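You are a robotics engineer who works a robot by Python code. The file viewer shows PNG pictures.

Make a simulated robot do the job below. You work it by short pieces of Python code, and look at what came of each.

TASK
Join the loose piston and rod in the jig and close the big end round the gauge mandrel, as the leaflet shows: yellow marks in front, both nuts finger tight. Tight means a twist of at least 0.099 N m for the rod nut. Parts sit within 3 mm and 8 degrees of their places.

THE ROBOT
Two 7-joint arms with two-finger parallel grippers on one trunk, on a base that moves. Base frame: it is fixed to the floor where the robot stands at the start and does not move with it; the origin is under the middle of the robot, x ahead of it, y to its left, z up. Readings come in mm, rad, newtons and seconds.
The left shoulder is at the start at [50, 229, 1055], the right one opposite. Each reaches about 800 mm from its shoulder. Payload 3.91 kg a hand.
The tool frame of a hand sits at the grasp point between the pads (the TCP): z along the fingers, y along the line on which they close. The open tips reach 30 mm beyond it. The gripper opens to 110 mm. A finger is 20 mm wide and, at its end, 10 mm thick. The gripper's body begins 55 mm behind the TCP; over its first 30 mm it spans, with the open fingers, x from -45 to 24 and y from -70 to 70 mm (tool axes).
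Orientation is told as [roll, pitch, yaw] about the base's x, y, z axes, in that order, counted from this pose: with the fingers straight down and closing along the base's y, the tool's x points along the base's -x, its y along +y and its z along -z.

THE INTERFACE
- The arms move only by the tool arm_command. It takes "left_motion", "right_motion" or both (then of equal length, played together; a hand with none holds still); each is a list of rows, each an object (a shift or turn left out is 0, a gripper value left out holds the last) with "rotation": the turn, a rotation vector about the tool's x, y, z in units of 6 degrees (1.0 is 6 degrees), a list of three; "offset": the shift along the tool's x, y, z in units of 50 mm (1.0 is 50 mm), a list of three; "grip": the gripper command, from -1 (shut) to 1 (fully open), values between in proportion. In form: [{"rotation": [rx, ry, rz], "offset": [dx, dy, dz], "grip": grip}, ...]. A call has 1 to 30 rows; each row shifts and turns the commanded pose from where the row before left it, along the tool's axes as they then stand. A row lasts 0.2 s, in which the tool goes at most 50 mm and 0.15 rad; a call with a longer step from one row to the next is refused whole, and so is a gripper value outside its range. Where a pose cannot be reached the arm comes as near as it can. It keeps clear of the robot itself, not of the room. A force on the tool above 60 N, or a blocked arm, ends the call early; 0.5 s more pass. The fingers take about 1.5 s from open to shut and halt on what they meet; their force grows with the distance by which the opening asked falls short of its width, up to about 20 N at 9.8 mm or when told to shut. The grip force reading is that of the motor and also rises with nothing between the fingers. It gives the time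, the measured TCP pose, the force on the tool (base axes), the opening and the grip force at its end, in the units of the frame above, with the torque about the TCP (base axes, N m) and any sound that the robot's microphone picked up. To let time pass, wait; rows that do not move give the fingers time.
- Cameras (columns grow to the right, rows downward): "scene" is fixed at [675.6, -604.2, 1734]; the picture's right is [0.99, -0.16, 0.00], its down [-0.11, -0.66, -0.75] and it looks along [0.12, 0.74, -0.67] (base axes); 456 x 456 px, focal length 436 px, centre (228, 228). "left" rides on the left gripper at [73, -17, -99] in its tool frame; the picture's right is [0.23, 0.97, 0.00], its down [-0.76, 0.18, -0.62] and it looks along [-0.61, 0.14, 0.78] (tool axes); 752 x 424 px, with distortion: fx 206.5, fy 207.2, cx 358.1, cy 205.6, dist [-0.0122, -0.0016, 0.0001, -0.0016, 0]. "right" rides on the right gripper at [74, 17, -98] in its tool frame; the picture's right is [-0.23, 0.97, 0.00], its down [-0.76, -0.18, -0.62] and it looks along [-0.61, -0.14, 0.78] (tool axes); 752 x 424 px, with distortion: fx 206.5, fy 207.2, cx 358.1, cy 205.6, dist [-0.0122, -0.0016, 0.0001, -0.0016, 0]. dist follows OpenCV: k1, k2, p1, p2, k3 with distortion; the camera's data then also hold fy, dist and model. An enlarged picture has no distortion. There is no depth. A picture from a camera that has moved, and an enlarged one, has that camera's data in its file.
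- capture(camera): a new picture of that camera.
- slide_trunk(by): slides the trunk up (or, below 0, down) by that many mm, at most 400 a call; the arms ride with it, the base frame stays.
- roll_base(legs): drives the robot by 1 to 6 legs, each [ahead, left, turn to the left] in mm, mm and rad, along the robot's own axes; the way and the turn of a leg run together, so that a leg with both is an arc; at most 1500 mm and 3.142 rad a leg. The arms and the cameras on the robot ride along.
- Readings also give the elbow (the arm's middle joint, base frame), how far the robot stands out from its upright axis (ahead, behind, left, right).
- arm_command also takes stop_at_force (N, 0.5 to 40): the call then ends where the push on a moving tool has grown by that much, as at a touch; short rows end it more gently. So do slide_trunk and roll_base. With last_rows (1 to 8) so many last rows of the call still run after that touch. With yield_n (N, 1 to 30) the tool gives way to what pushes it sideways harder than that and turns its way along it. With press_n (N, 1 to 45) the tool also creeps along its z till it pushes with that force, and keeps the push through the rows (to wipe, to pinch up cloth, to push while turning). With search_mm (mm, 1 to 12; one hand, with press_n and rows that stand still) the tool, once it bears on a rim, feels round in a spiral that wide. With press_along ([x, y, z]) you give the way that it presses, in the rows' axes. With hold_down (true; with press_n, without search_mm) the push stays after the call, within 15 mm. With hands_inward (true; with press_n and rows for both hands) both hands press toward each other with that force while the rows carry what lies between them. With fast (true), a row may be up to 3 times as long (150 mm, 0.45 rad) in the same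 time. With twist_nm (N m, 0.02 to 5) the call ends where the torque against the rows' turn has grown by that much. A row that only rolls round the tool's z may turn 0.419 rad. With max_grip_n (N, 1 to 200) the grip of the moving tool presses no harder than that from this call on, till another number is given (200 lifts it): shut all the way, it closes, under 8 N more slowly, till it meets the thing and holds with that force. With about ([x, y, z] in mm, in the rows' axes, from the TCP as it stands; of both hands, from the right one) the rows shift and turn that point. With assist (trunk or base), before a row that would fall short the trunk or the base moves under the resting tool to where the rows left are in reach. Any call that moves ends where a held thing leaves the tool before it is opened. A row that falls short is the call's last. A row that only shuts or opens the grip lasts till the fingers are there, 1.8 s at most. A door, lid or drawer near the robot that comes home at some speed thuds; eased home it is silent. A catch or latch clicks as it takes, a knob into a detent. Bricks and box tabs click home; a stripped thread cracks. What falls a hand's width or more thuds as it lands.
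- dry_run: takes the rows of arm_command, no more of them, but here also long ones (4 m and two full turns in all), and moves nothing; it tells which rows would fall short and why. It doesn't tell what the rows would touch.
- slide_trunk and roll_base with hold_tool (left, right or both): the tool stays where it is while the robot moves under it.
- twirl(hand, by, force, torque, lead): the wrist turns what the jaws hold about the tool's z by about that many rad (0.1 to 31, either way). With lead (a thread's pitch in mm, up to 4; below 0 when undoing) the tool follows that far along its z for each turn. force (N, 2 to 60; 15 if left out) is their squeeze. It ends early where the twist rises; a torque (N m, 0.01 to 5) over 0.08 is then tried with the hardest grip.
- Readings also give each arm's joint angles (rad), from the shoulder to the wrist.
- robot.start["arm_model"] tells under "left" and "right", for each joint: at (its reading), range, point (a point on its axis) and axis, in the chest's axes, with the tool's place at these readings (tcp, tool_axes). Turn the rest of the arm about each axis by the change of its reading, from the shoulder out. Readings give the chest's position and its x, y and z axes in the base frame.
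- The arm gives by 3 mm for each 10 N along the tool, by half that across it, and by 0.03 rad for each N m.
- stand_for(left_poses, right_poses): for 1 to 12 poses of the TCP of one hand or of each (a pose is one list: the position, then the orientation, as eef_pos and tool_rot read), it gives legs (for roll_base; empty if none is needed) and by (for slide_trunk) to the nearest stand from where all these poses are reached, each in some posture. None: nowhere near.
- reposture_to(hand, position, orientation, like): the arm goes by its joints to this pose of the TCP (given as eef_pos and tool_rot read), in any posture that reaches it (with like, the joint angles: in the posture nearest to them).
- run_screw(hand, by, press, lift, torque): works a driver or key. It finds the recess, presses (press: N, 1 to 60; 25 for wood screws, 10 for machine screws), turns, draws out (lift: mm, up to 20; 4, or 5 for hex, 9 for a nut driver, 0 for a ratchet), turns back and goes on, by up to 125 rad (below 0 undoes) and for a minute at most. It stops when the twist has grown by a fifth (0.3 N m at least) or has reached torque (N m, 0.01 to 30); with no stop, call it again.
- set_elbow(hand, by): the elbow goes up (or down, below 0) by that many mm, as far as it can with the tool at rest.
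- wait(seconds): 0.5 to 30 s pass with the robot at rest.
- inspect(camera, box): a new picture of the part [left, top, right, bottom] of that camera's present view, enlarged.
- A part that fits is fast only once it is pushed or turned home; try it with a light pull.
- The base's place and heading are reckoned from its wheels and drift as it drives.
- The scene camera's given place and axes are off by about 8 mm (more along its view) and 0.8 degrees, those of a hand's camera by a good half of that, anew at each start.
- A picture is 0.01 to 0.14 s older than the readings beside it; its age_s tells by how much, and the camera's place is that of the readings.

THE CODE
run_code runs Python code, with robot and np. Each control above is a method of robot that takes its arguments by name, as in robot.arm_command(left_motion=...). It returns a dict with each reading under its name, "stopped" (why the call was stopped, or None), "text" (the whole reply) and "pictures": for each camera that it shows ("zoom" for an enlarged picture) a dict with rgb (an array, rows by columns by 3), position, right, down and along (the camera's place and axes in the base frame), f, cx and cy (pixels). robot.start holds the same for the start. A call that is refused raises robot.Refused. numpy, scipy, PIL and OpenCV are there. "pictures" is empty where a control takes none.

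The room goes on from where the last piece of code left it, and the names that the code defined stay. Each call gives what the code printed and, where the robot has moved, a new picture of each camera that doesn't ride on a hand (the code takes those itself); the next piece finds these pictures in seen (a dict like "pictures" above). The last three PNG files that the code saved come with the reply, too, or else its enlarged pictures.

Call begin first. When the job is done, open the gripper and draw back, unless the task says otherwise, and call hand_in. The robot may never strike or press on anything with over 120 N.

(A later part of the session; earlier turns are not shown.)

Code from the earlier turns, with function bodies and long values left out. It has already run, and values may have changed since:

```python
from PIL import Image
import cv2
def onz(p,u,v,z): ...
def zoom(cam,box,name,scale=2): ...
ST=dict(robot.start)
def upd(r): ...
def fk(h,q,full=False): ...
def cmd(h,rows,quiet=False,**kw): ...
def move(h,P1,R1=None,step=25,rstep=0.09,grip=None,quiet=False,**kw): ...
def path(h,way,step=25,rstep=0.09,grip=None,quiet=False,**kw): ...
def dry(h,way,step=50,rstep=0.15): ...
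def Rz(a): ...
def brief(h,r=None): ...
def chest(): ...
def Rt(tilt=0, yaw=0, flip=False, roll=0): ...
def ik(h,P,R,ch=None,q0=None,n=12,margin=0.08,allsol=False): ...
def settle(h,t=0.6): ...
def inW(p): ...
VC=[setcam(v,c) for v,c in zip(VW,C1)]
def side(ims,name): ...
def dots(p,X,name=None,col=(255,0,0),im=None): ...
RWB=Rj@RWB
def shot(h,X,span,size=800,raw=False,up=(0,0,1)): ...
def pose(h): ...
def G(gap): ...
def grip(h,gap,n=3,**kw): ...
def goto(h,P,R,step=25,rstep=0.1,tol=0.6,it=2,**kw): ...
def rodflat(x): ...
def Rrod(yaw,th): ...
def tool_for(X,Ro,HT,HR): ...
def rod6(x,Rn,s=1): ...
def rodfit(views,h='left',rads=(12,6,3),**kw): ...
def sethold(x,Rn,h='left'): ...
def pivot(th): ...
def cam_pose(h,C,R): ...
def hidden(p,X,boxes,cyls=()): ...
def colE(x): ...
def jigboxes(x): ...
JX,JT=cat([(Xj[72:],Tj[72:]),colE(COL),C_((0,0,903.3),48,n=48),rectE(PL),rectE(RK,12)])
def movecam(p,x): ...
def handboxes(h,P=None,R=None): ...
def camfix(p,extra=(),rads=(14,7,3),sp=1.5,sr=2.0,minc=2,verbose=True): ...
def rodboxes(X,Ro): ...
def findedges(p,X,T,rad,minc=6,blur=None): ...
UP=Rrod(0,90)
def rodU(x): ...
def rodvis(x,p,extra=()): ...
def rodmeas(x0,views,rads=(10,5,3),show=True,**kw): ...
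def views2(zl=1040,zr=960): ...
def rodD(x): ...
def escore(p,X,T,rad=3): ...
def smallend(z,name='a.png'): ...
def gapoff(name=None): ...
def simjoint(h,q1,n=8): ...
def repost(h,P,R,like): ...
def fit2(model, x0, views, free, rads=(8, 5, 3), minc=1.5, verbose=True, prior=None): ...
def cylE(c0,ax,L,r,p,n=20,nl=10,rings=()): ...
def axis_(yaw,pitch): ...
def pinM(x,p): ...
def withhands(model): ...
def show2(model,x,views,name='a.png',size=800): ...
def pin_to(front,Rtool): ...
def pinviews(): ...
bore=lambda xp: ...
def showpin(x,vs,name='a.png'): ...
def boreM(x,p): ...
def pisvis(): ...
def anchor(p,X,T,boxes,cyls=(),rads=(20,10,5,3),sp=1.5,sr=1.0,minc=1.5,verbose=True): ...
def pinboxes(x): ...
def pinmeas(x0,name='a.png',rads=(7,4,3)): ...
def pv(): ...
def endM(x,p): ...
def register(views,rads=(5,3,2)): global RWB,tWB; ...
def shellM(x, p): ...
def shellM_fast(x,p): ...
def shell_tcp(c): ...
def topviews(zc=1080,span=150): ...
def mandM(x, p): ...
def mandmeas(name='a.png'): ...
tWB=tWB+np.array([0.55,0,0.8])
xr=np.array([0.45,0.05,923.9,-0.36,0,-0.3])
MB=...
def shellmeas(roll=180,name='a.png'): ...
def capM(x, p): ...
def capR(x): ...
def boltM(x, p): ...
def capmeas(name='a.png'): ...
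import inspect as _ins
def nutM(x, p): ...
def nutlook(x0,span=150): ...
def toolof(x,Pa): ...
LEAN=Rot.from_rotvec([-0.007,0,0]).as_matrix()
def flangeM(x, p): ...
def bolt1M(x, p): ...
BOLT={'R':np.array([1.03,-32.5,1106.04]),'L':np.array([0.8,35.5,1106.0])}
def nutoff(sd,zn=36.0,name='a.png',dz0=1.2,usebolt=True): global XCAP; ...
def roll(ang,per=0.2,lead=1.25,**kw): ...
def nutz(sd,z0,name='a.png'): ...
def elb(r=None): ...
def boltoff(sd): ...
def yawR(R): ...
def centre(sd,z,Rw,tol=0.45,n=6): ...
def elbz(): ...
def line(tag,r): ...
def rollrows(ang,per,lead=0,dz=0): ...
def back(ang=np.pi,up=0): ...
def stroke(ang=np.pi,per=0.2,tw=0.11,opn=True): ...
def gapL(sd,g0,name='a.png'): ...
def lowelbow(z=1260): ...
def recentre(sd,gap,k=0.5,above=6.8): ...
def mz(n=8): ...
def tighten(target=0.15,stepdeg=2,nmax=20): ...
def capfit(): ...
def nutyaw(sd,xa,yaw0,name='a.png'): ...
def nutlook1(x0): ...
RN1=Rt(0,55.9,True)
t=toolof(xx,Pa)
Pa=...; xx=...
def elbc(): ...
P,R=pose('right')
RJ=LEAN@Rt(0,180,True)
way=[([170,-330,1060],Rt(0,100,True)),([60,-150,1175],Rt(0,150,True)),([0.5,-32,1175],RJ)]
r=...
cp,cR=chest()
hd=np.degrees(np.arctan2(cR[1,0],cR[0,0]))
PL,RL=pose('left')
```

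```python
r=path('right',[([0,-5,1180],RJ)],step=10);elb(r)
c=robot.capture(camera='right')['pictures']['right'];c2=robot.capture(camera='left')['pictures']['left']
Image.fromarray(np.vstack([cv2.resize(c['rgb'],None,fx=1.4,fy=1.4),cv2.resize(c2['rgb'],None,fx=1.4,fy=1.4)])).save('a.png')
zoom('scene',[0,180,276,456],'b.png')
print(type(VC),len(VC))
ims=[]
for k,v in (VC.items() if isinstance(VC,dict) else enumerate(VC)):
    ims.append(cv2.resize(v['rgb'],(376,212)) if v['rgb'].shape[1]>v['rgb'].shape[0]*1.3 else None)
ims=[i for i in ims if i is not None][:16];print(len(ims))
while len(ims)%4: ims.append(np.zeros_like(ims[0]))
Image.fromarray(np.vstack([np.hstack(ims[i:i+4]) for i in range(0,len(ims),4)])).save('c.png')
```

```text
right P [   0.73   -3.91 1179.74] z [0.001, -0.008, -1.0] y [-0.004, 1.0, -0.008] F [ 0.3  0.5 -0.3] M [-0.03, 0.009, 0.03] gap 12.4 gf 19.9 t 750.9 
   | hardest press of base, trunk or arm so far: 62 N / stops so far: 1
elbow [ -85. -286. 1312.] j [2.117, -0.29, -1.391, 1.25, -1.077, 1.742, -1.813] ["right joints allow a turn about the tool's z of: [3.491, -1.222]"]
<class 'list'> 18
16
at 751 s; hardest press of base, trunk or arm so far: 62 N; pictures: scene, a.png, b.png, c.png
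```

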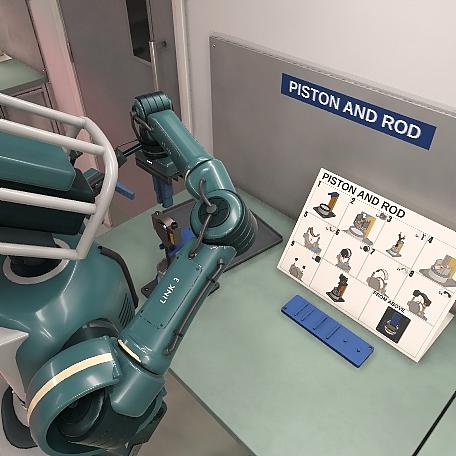

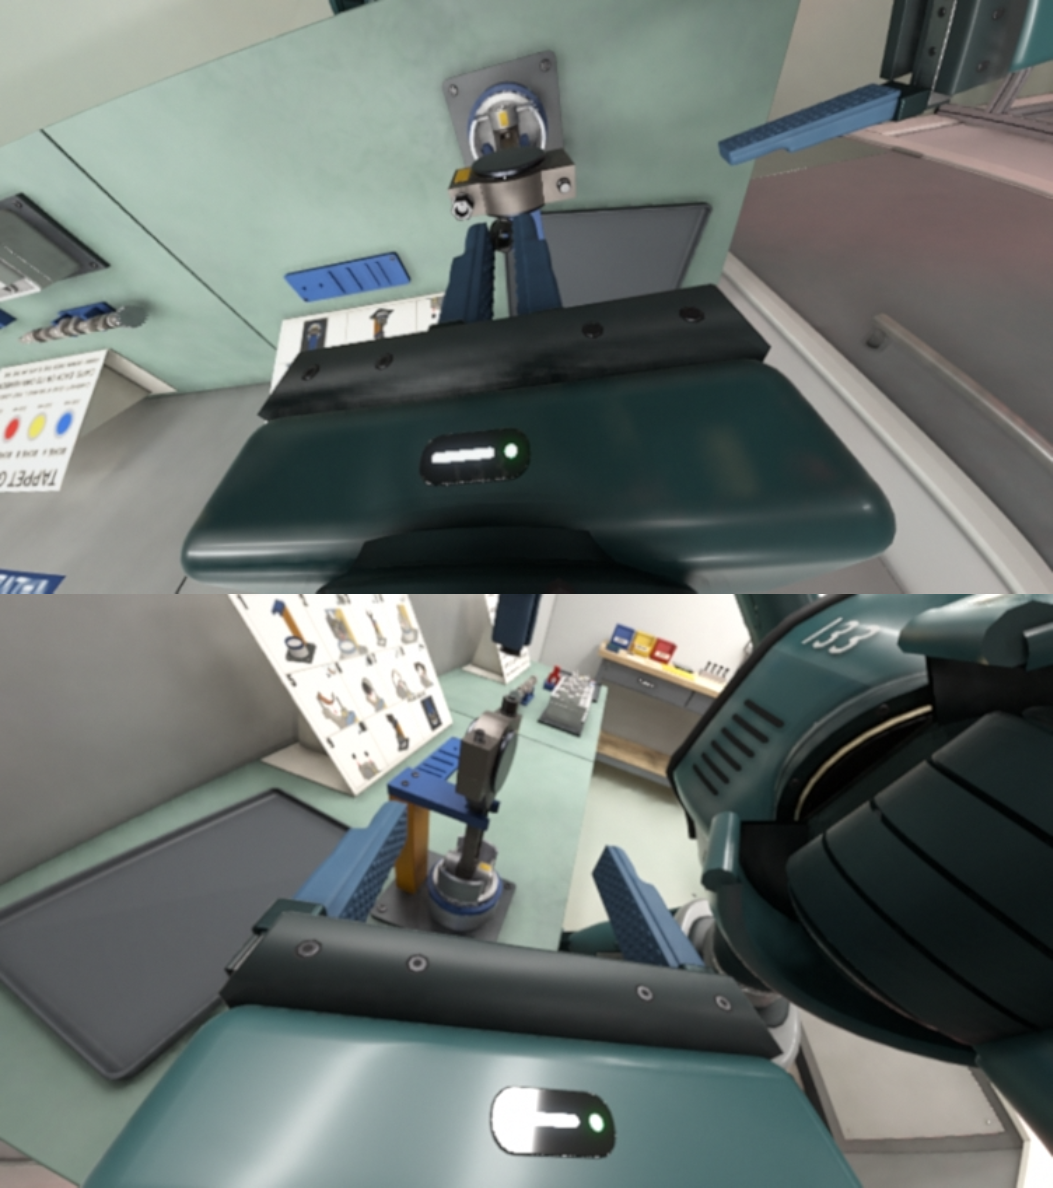

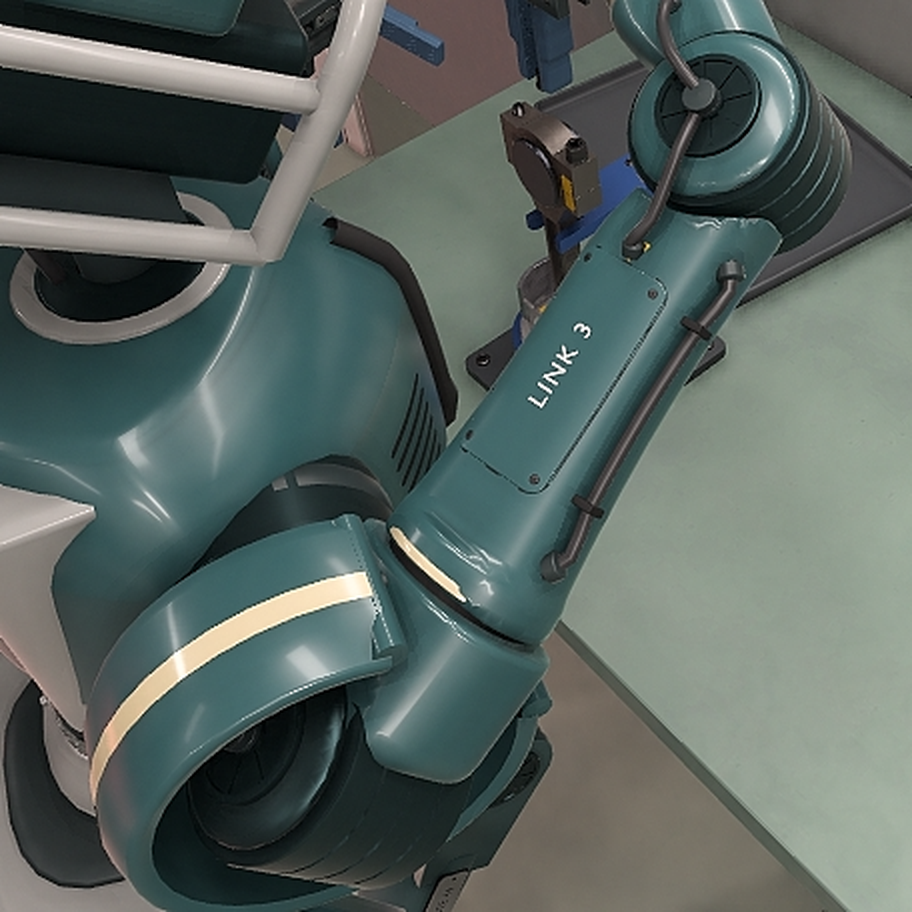

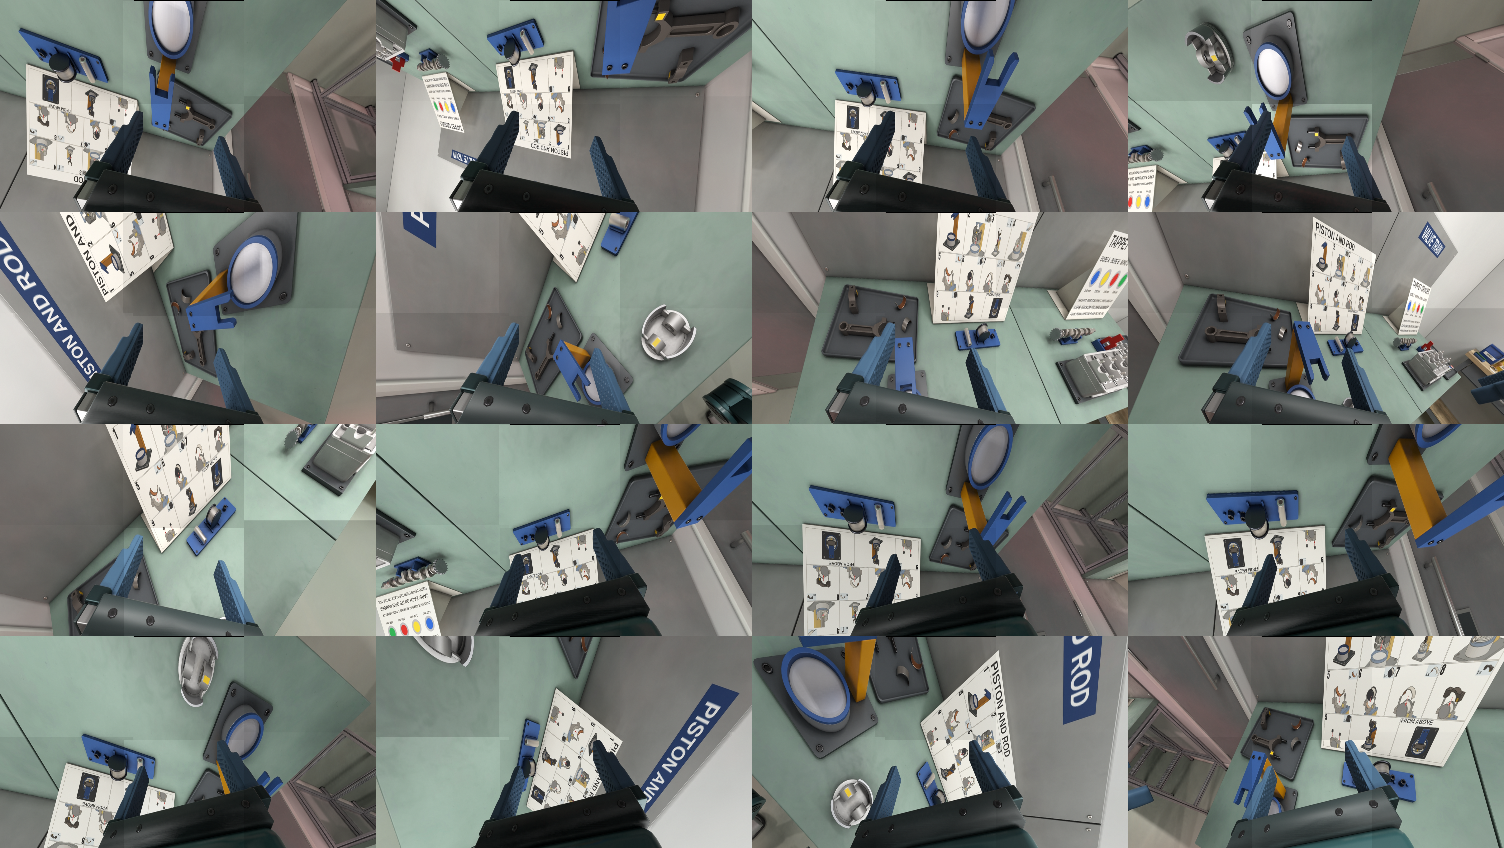

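```python
cr=inW(c);cl=inW(c2)
for uv in [(800,2),(762,135),(725,265)]: print('left end',onz(cr,uv[0]/1.4,uv[1]/1.4,850.3).round(0))
for uv in [(0,145),(330,15)]: print('front',onz(cr,uv[0]/1.4,uv[1]/1.4,850.3).round(0))
cp,cR=chest()
for z in (150,250,350):
    print(z,[ (cR.T@(onz(cl,u/1.4,(v-594)/1.4,z)-cp))[:2].round(0).tolist() for u,v in [(565,940),(620,930),(840,1140),(1005,1135)]])
a=robot.inspect(camera='left',box=[380,130,752,424])['pictures']['zoom'];Image.fromarray(a['rgb']).save('a.png')
zoom('scene',[0,300,300,456],'b.png')
Image.fromarray(cv2.resize(robot.start['pictures']['scene']['rgb'],None,fx=2,fy=2)).save('c.png')
```

```text
left end [-51. 336. 850.]
left end [ 82. 334. 850.]
left end [297. 335. 850.]
front [-152. -707.  850.]
front [-151. -163.  850.]
150 [[99.0, -451.0], [-95.0, -696.0], [-1074.0, -421.0], [-1933.0, -962.0]]
250 [[106.0, -370.0], [-69.0, -592.0], [-954.0, -343.0], [-1730.0, -832.0]]
350 [[113.0, -289.0], [-44.0, -487.0], [-835.0, -265.0], [-1528.0, -703.0]]
at 751 s; hardest press of base, trunk or arm so far: 62 N; pictures: a.png, b.png, c.png
```

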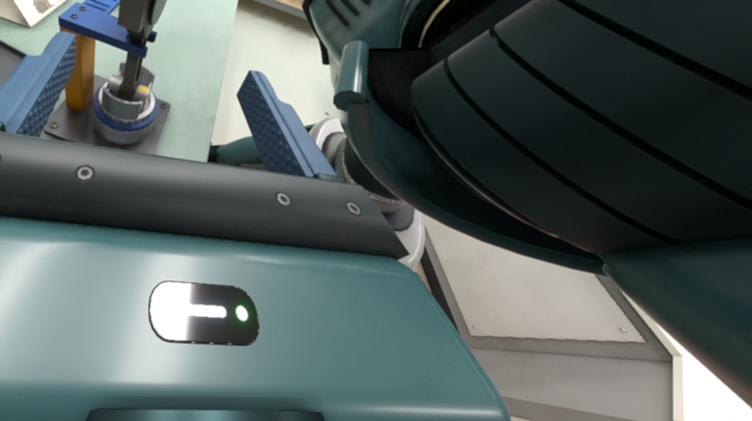

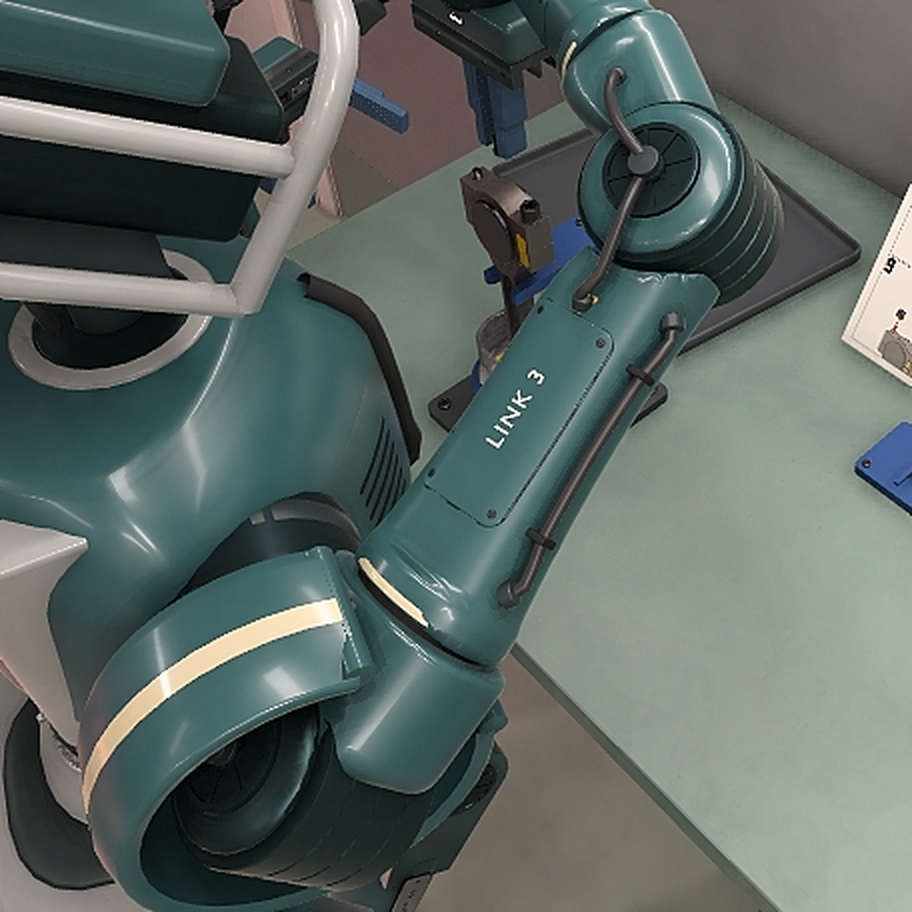

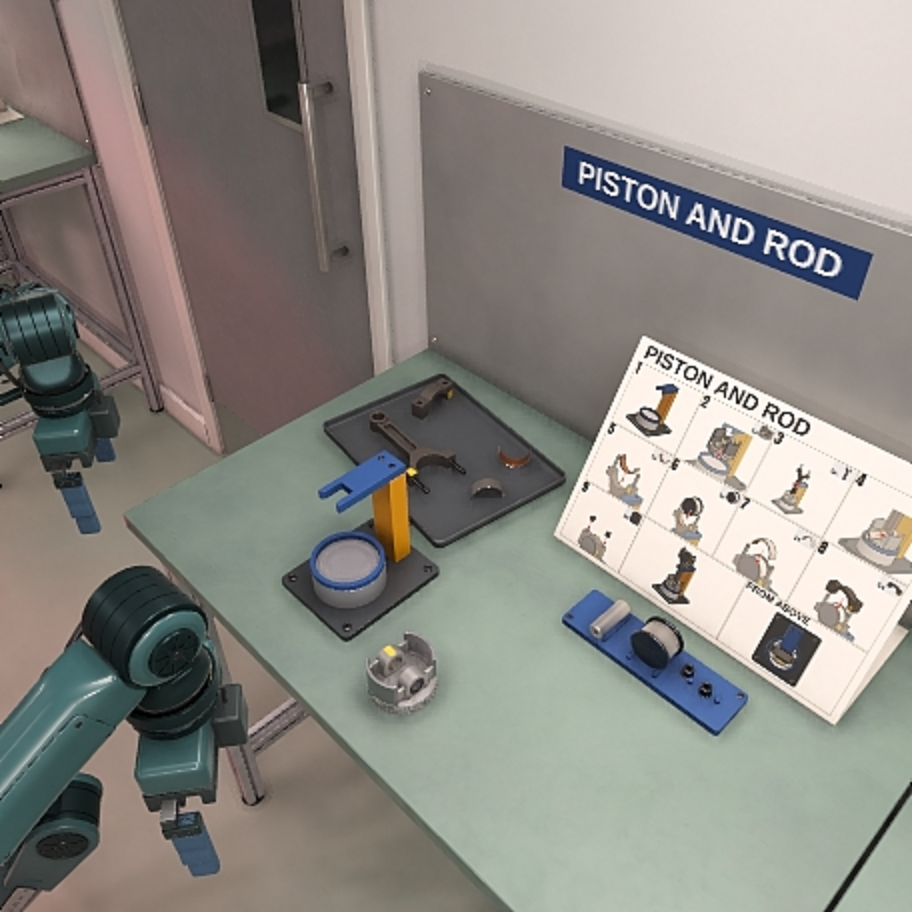

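```python
s0=inW(robot.start['pictures']['scene']);print('leg foot',onz(s0,126,400,0).round(0))
cp,cR=chest();ch=(np.array([-350,-170,cp[2]]),Rz(np.radians(25)))
for v in (-32,36):
    for yaw in (180,60):
        e,dq,q=ik('right',[1,v,1138],Rt(0,yaw,True),ch=ch,n=1,margin=0.02);print('   v',v,'yaw',yaw,round(e,1),q.round(2),'elbow',fk('right',q,True)[2][3].round(0))
for c_ in ((ch[0],cR),ch):
    e,dq,q=ik('left',PL,RL,ch=c_,n=1,margin=0.0);print('   left',round(e,1),q.round(2),fk('left',q,True)[2][3].round(0))
d_=cR.T@(ch[0]-cp);print(d_)
r=upd(robot.roll_base(legs=[[float(d_[0]),float(d_[1]),0.0]],hold_tool='left'));brief('right',r);brief('left');print(chest()[0],ST['left_joint angles'])
```

```text
leg foot [-109.  274.    0.]
   v -32 yaw 180 0 [ 2.06  0.35 -1.58  1.75 -1.09  1.64 -1.29] elbow [ 313. -316.  140.]
   v -32 yaw 60 0 [ 2.42  0.27 -2.    1.75 -0.78  1.35  0.59] elbow [ 257. -295.  222.]
   v 36 yaw 180 0 [ 2.04  0.13 -1.6   1.49 -1.11  1.65 -1.34] elbow [ 327. -250.  139.]
   v 36 yaw 60 0 [ 2.33  0.07 -1.96  1.49 -0.78  1.4   0.58] elbow [ 281. -233.  208.]
   left 0 [ 1.63  2.5  -1.67  2.14 -0.25  1.36 -1.56] [-186.  430.  -16.]
   left 0 [ 1.57  1.2  -1.65  1.82 -0.18  1.11 -1.57] [181. 511.  -2.]
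[ 11.62 -89.5    0.02]
right P [ -13.63  -90.8  1180.28] z [0.002, -0.009, -1.0] y [-0.004, 1.0, -0.009] F [ 0.7 -0.  -0.9] M [-0.014, -0.003, -0.01] gap 12.4 gf 20.0 t 753.5 
   | hardest press of base, trunk or arm so far: 62 N / stops so far: 1
left P [ -56.95  154.65 1099.02] z [0.257, -0.951, -0.173] y [-0.965, -0.261, 0.001] F [0.3 0.8 0. ] M [-0.011, -0.016, 0.01] gap 99.5 gf 0.0 t 753.5 
[-349.23 -166.52 1158.1 ] [1.627, 2.503, -1.67, 2.145, -0.244, 1.365, -1.566]
at 754 s; hardest press of base, trunk or arm so far: 62 N; pictures: scene
```

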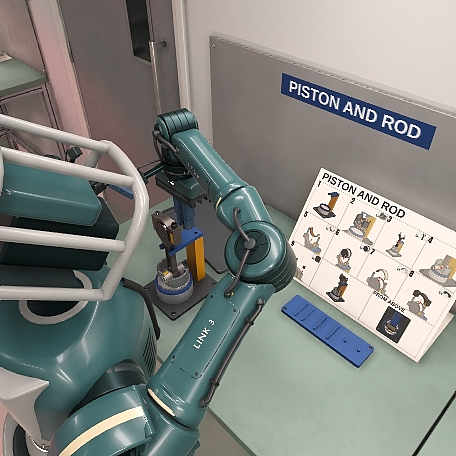

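```python
for i in range(2):
    r=upd(robot.roll_base(legs=[[0.0,0.0,float(np.radians(21))]],hold_tool='both'));brief('right',r);brief('left')
    cp,cR=chest();print(cp,np.degrees(np.arctan2(cR[1,0],cR[0,0])),ST['left_joint angles']);elb(r);print('elbow in chest',elbc())
    if r['stopped']: break
settle('right',0.8)
ex=rodboxes(xr[:3],UP)+MB
a=shot('right',[0,0,960],260,1000);b=shot('left',[10,0,980],300,1000)
af=camfix(a,ex,rads=(30,20,10,5,3),sp=8,sr=15);bf=camfix(b,ex,rads=(30,20,10,5,3),sp=8,sr=15)
side([cv2.resize(dots(af,JX[af['used']]),(800,800)),cv2.resize(dots(bf,JX[bf['used']]),(800,800))],'a.png')
```

```text
right P [ -13.58  -92.52 1179.78] z [-0.002, -0.01, -1.0] y [-0.0, 1.0, -0.01] F [ 0.1 -0.4 -0.7] M [0.001, 0.036, 0.02] gap 12.4 gf 19.4 t 757.0 
   | hardest press of base, trunk or arm so far: 62 N / stops so far: 1
left P [ -53.74  154.23 1098.68] z [0.254, -0.951, -0.174] y [-0.966, -0.259, 0.004] F [-0.3  0.1 -0.1] M [0.006, 0.008, 0.01] gap 99.5 gf 0.0 t 757.0 
[-349.17 -166.44 1158.1 ] 3.7778538960309964 [1.642, 1.852, -1.717, 2.073, -0.22, 1.147, -1.553]
elbow [ -15. -385. 1314.] j [2.08, 0.098, -1.435, 1.578, -1.052, 1.744, -1.517] []
elbow in chest [ 318.63 -239.72  155.4 ]
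right P [ -13.5   -95.03 1179.07] z [-0.001, -0.01, -1.0] y [0.003, 1.0, -0.01] F [ 0.4  0.4 -0.8] M [-0.034, -0.013, -0.03] gap 12.4 gf 19.9 t 760.5 
   | hardest press of base, trunk or arm so far: 62 N / stops so far: 1
left P [ -52.9   152.29 1097.86] z [0.247, -0.953, -0.174] y [-0.968, -0.252, 0.006] F [-0.4  1.  -0.7] M [0.011, 0.016, 0.0] gap 99.5 gf 0.0 t 760.5 
[-349.82 -167.2  1162.  ] 24.414494605251605 [1.587, 1.199, -1.689, 1.822, -0.164, 1.11, -1.592]
elbow [  66. -377. 1307.] j [2.105, 0.504, -1.464, 1.897, -0.998, 1.756, -1.241] []
elbow in chest [ 291.48 -362.88  144.84]
camfix right [0.6, -2.43, 0.6, 1.12, -1.72, 4.96] at jig [0.72, -1.67, 0.83] n 92 med mm 0.17
camfix left [0.98, -1.09, -0.46, 0.34, 2.13, 0.4] at jig [0.68, -1.0, -0.65] n 122 med mm 0.17
at 761 s; hardest press of base, trunk or arm so far: 62 N; pictures: scene, a.png
```

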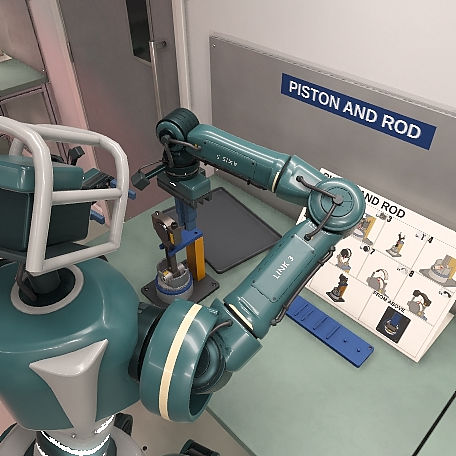

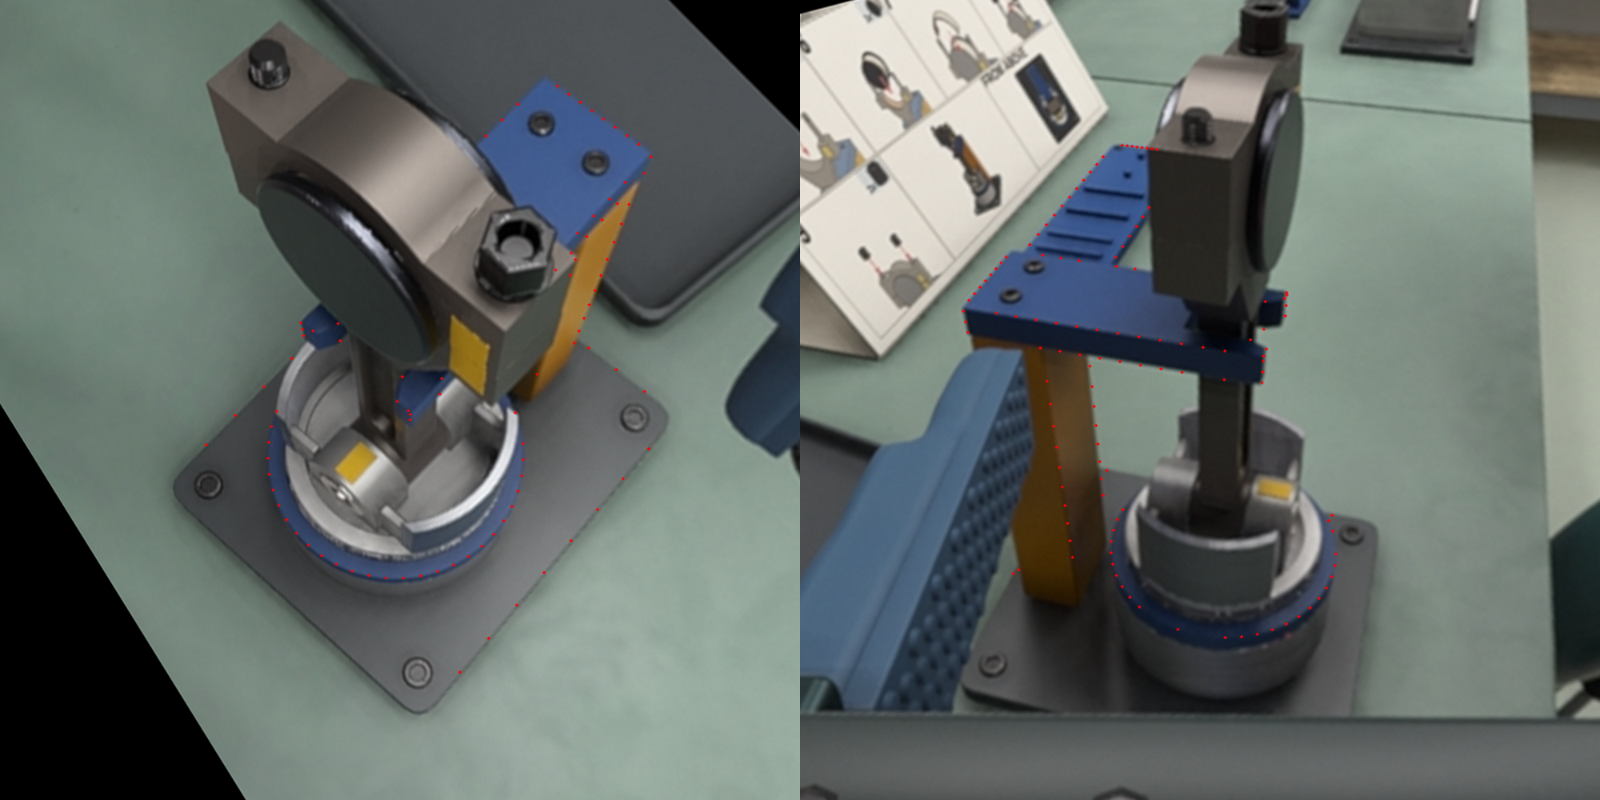

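```python
way=[([1,36.5,1175],RJ),([1,36.5,1150],RJ)]
rr=dry('right',way)
if 'every row' in rr['text']:
    r=path('right',way[:1],step=15);elb(r);print('elbow in chest',elbc())
    r=goto('right',[1,36.5,1150],RJ,step=6,it=1);elb(r);print('elbow in chest',elbc())
    xa,xb,a,b=capfit()
    XCAP=list((np.array(xa)+np.array(xb))/2)
    BOLT['L']=np.array([1.0,36.6,1106.0])
    d=nutoff('L',zn=35.9)
```

```text
every row is in reach
right P [   1.49   36.35 1175.98] z [0.004, -0.007, -1.0] y [0.002, 1.0, -0.007] F [ 0.4  0.1 -0.4] M [-0.025, 0.017, 0.01] gap 12.4 gf 19.8 t 763.5 
   | hardest press of base, trunk or arm so far: 62 N / stops so far: 1
elbow [  44. -254. 1310.] j [2.058, 0.103, -1.525, 1.408, -1.105, 1.742, -1.358] ["right joints allow a turn about the tool's z of: [5.061, -1.745]"]
elbow in chest [ 322.8  -242.33  147.68]
right P [   1.94   36.75 1148.79] z [-0.009, -0.006, -1.0] y [0.002, 1.0, -0.006] F [0.2 0.1 0.9] M [-0.031, -0.027, 0.0] gap 12.4 gf 19.7 t 766.3 
   | hardest press of base, trunk or arm so far: 62 N / stops so far: 1
elbow [  52. -255. 1296.] j [2.012, 0.119, -1.545, 1.459, -1.131, 1.696, -1.339] ["right joints allow a turn about the tool's z of: [5.061, -1.745]"]
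elbow in chest [ 330.03 -246.27  133.4 ]
fit [-0.63, 2.0, 1072.75, -2.01, 0.16, -0.75, 22.05, 42.1, 25.6, 25.5, 32.7, 4.3, 34.05] n 88 med 0.69
fit [-0.49, 2.38, 1072.19, -1.95, 0.1, -0.75, 22.05, 42.1, 25.6, 25.5, 32.7, 4.3, 34.05] n 70 med 0.71
bolt-nut [-0.14  0.19 -9.52] | right cam [-0.4   0.26 -8.03] | left: bolt [   0.79   36.6  1105.4 ] nut [   0.89   36.53 1114.91] n 31
at 766 s; hardest press of base, trunk or arm so far: 62 N; pictures: scene, a.png
```

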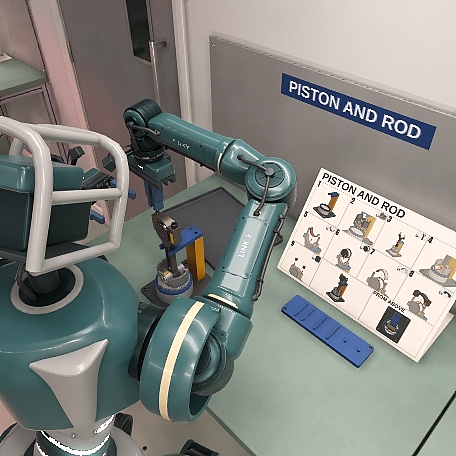

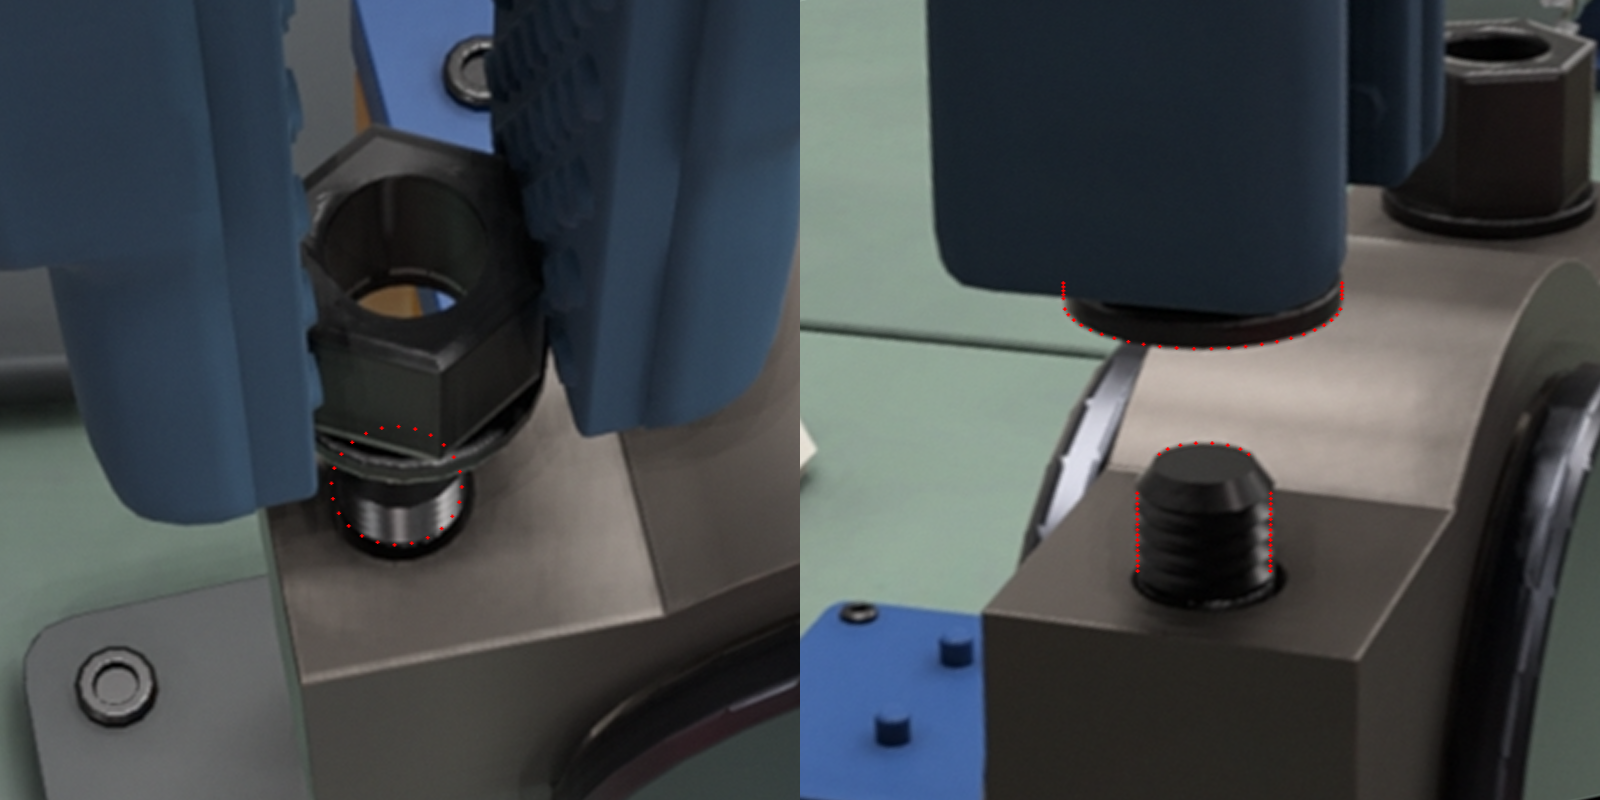

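```python
P,R=pose('right');move('right',P+[d[0]-0.2,d[1],d[2]+3.5],RJ,step=2,quiet=True);settle('right',0.5);brief('right')
d=nutoff('L',zn=35.9)
for i in range(3):
    if np.hypot(d[0],d[1])<0.7: break
    P,R=pose('right');move('right',P+[0.6*d[0],0.6*d[1],0],RJ,step=1,quiet=True);settle('right',0.5);d=nutoff('L',zn=35.9)
P,R=pose('right');z_tip_L=P[2]+d[2]
if np.hypot(d[0],d[1])<0.9:
    r=path('right',[(P+[0.6*d[0],0.6*d[1],-1.0],RJ),(P+[0.6*d[0],0.6*d[1]-0.05,d[2]-5],RJ)],step=0.5,stop_at_force=3)
    settle('right',0.7);brief('right')
    print('depth on bolt',round(z_tip_L-pose('right')[0][2],2))
    BOLT['L']=np.array([0.79,36.6,1105.4]);d=nutoff('L',zn=35.9,usebolt=False)
```

```text
right P [   0.91   36.86 1142.44] z [0.004, -0.008, -1.0] y [-0.005, 1.0, -0.008] F [ 0.5 -0.1  0.2] M [-0.016, 0.011, -0.01] gap 12.4 gf 20.3 t 768.2 
bolt-nut [ 0.31  0.17 -2.14] | right cam [ 0.23  0.19 -1.51] | left: bolt [   0.72   36.6  1105.8 ] nut [   0.36   36.59 1107.94] n 23
right P [   1.2    36.53 1138.49] z [0.001, -0.011, -1.0] y [-0.001, 1.0, -0.011] F [ 0.8 -0.1  0.9] M [-0.003, 0.014, 0.01] gap 12.4 gf 20.0 t 771.6 STOP:stopped in row 15 (right hand): the force on the tool changed by as much as was asked; the commanded pose now lies on the row's line, as far along as the tool got
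   | hardest press of base, trunk or arm so far: 62 N / stops so far: 1 / stopped in row 15 (right hand): the force on the tool changed by as much as was asked; the commanded pose now lies on the row's line, as far along as the tool got
right P [   1.2    36.53 1138.49] z [0.001, -0.011, -1.0] y [-0.001, 1.0, -0.011] F [ 0.2 -0.3  0.1] M [-0.008, 0.042, 0.02] gap 12.4 gf 20.2 t 772.3 
depth on bolt 1.81
bolt-nut [0.46 0.45 2.31] | right cam [0.6  0.42 2.8 ] | left: bolt [   0.79   36.6  1105.4 ] nut [   0.33   36.15 1103.09] n 25
at 772 s; hardest press of base, trunk or arm so far: 62 N; pictures: scene, a.png
```

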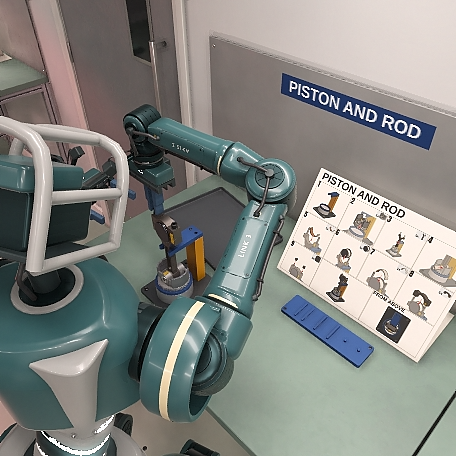

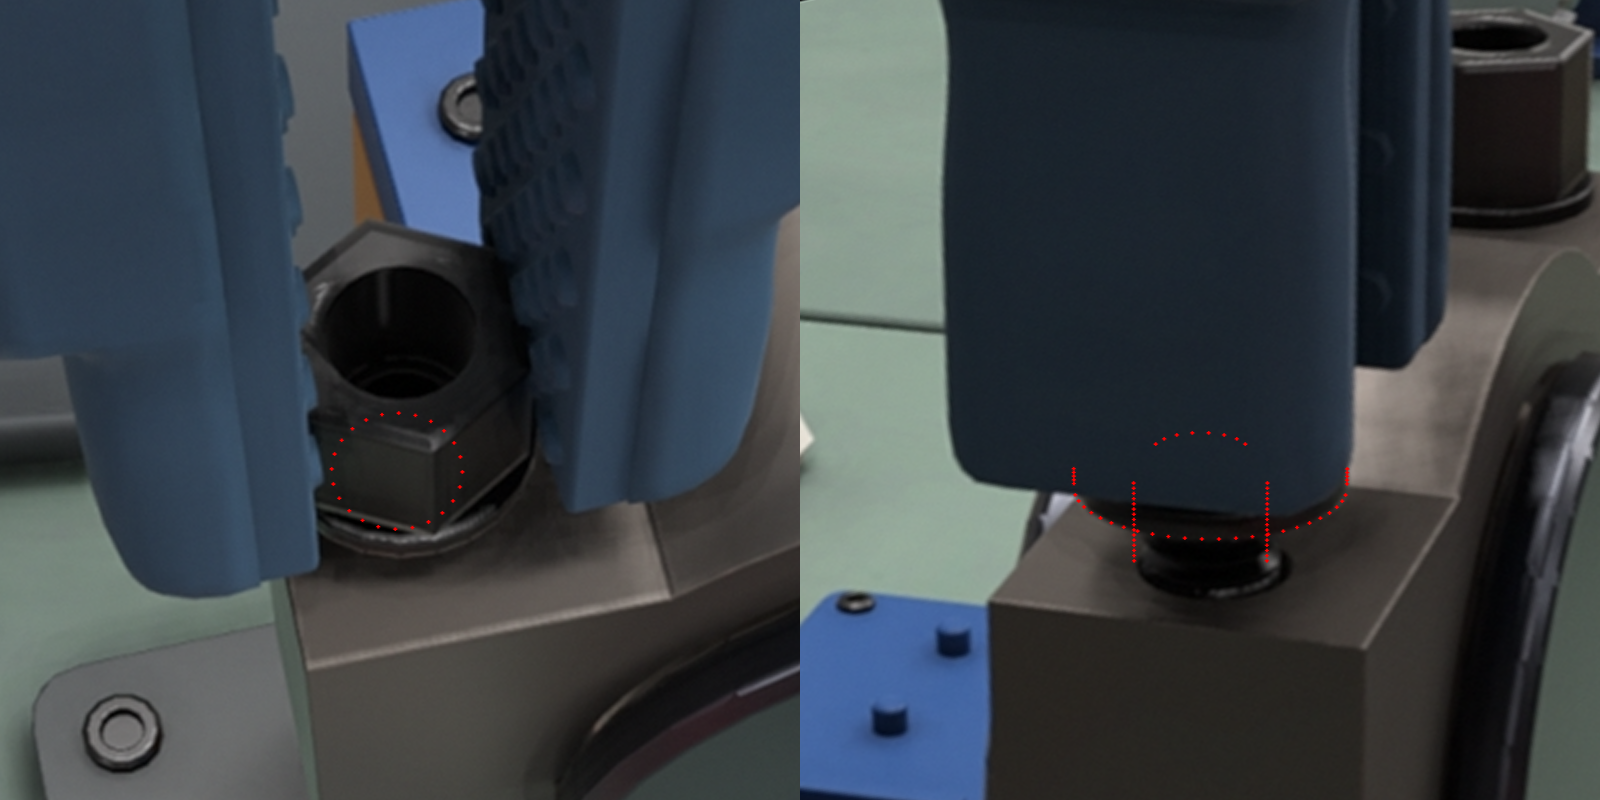

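```python
def elbok():
    e=elbc();return np.linalg.norm(e-[187,-123,256])>110
for i in range(3):
    r=cmd('right',rollrows(np.pi/3,0.2,1.25),quiet=True,press_n=3,twist_nm=0.12);line('start',r);print('  elbow in chest',elbc().round(0))
    if r['stopped'] or not elbok(): break
settle('right',0.5)
g=gapL('L',4.6)
```

```text
start P [   1.2   36.6 1138.3] yaw 119.5 F [ 0.3 -0.2  3.6] Mz 0.0 gap 12.4 elbow 1312 j7 -0.312  
  elbow in chest [ 323. -246.  150.]
start P [   0.6   37.1 1137.3] yaw 59.8 F [ 0.1 -0.6  3. ] Mz 0.02 gap 12.4 elbow 1337 j7 0.672  
  elbow in chest [ 307. -241.  175.]
start P [   0.6   36.9 1136.9] yaw -0.4 F [ 0.7 -0.8  3.3] Mz 0.03 gap 12.4 elbow 1366 j7 1.635  
  elbow in chest [ 285. -229.  204.]
boss top [   0.56   36.54 1097.98] nut [   0.56   36.54 1102.58] GAP 4.6
at 778 s; hardest press of base, trunk or arm so far: 62 N; pictures: scene, a.png
```

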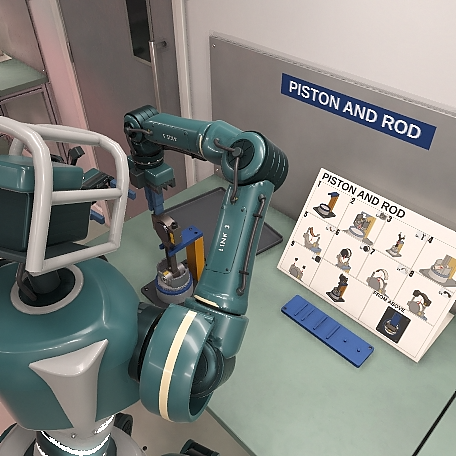

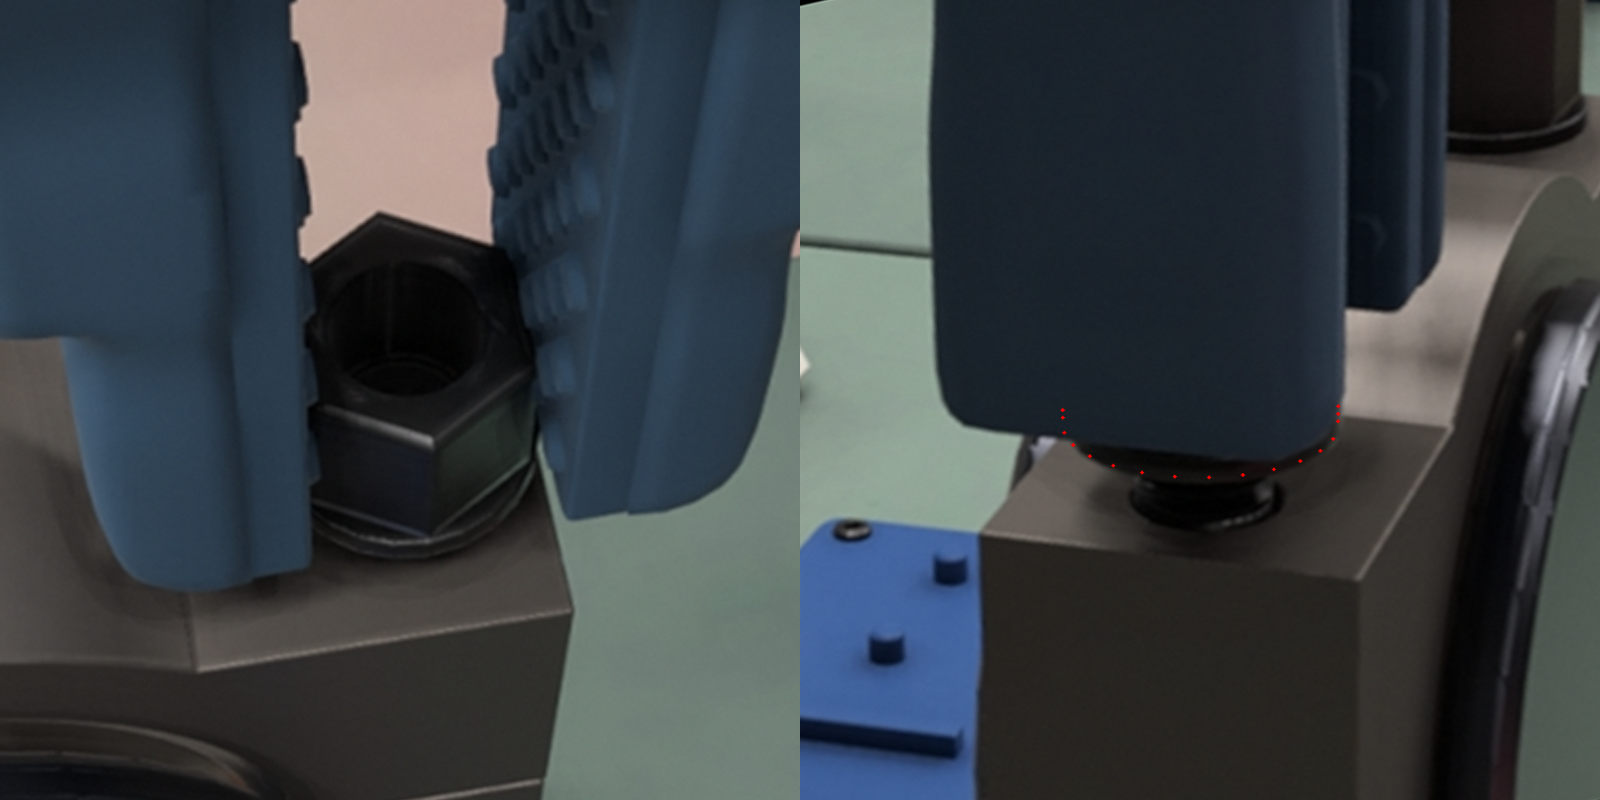

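```python
P0,_=pose('right')
r=cmd('right',[{'offset':[0,0,-0.3/50]}]*10,quiet=True,stop_at_force=5.5);line('pull',r)
r=settle('right',0.6);line('pull',r);print('rose',(pose('right')[0]-P0).round(2))
if pose('right')[0][2]-P0[2]<2.3:
    cmd('right',[{'grip':G(21)}],quiet=True)
    gap=4.5
    r=back(np.pi)
    recentre('L',gap,0.7,6.5)
    for i in range(4):
        if r['stopped']: break
        r=stroke(np.pi,per=0.25);print('  elbow in chest',elbc().round(0))
        if r['stopped'] or not elbok(): break
        gap-=0.625
        r=back(np.pi)
        if r['stopped']: break
        recentre('L',gap,0.6,6.5)
    print('expected gap',gap)
    g=gapL('L',gap)
```

```text
right P [   1.13   36.83 1137.11] z [-0.004, -0.01, -1.0] y [-0.004, -1.0, 0.01] F [-0.2  0.5 -0.4] M [-0.036, 0.001, -0.01] gap 12.4 gf 19.8 t 780.3 STOP:stopped in row 10 (right hand): the force on the tool changed by as much as was asked; the commanded pose now lies on the row's line, as far along as the tool got
   | hardest press of base, trunk or arm so far: 62 N / stops so far: 1 / stopped in row 10 (right hand): the force on the tool changed by as much as was asked; the commanded pose now lies on the row's line, as far along as the tool got
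pull P [   1.1   36.8 1137.1] yaw -0.2 F [-0.2  0.5 -0.4] Mz -0.01 gap 12.4 elbow 1365 j7 1.632 stopped in row 10 (right hand): the force on the tool changed by as much as was asked; the commanded pose now lies on the row's line, as far along as the tool got 
pull P [   1.    37.  1136.9] yaw -0.2 F [-1.  -0.5 -0.9] Mz 0.01 gap 12.4 elbow 1362 j7 1.632  
rose [ 0.08 -0.07  0.29]
back P [   1.    36.7 1137.4] yaw -180.0 F [ 0.5 -0.2  0.3] Mz 0.01 gap 21.5 elbow 1277 j7 -1.311  
bolt tip - fingertips [-0.68  0.4  -2.3 ] P [   1.46   36.36 1137.94]
shut P [   0.2   36.5 1137.8] yaw 179.8 F [-0.1 -1.3  0.1] Mz 0.02 gap 12.2 elbow 1280 j7 -1.307  
turn P [   0.9   36.7 1137. ] yaw -0.1 F [-0.1 -0.9 -3.2] Mz -0.01 gap 12.2 elbow 1363 j7 1.644  
  elbow in chest [ 286. -232.  199.]
back P [   0.5   37.2 1138.3] yaw -179.7 F [ 0.1 -0.2 -1.1] Mz 0.02 gap 21.1 elbow 1282 j7 -1.312  
bolt tip - fingertips [ 0.65 -0.35 -2.67] P [   0.37   37.27 1138.27]
shut P [   0.4   37.  1138.3] yaw -179.8 F [ 0.2 -0.8  0.6] Mz 0.01 gap 12.5 elbow 1282 j7 -1.311  
turn P [   1.2   36.6 1137.3] yaw 0.1 F [ 1.1 -0.9 -1.4] Mz 0.0 gap 12.5 elbow 1360 j7 1.639  
  elbow in chest [ 287. -232.  199.]
back P [   1.    36.4 1138.4] yaw -179.6 F [0.3 0.1 0.4] Mz -0.03 gap 21.5 elbow 1274 j7 -1.312  
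bolt tip - fingertips [-0.29  0.16 -3.1 ] P [   0.99   36.47 1138.4 ]
shut P [   1.    36.7 1137. ] yaw -179.8 F [-0.4  0.3 -0.5] Mz 0.0 gap 12.7 elbow 1274 j7 -1.309  
turn P [   1.7   36.6 1136.3] yaw -0.2 F [-0.2  0.3 -1.8] Mz -0.07 gap 12.7 elbow 1358 j7 1.651  
  elbow in chest [ 287. -231.  197.]
back P [  -0.8   37.4 1137.4] yaw -180.0 F [ 0.1  0.2 -0.2] Mz -0.02 gap 21.3 elbow 1277 j7 -1.306  
bolt tip - fingertips [ 1.44 -0.52 -2.21] P [  -0.83   37.41 1137.48]
shut P [   0.3   36.4 1136.2] yaw -180.0 F [ 0.7  0.3 -0.3] Mz 0.04 gap 12.6 elbow 1276 j7 -1.307  
turn P [   1.1   36.  1136.2] yaw -0.2 F [-0.8 -2.  -3.8] Mz -0.01 gap 12.6 elbow 1359 j7 1.646  
  elbow in chest [ 291. -233.  199.]
back P [   1.2   37.1 1137.1] yaw -179.8 F [0.8 0.2 0.6] Mz -0.02 gap 21.2 elbow 1277 j7 -1.312  
bolt tip - fingertips [-0.06 -0.54 -2.47] P [   1.2    36.92 1137.11]
expected gap 2.0
boss top [   1.02   36.54 1098.27] nut [   1.02   36.54 1100.27] GAP 2.0
at 825 s; hardest press of base, trunk or arm so far: 62 N; pictures: scene, a.png
```

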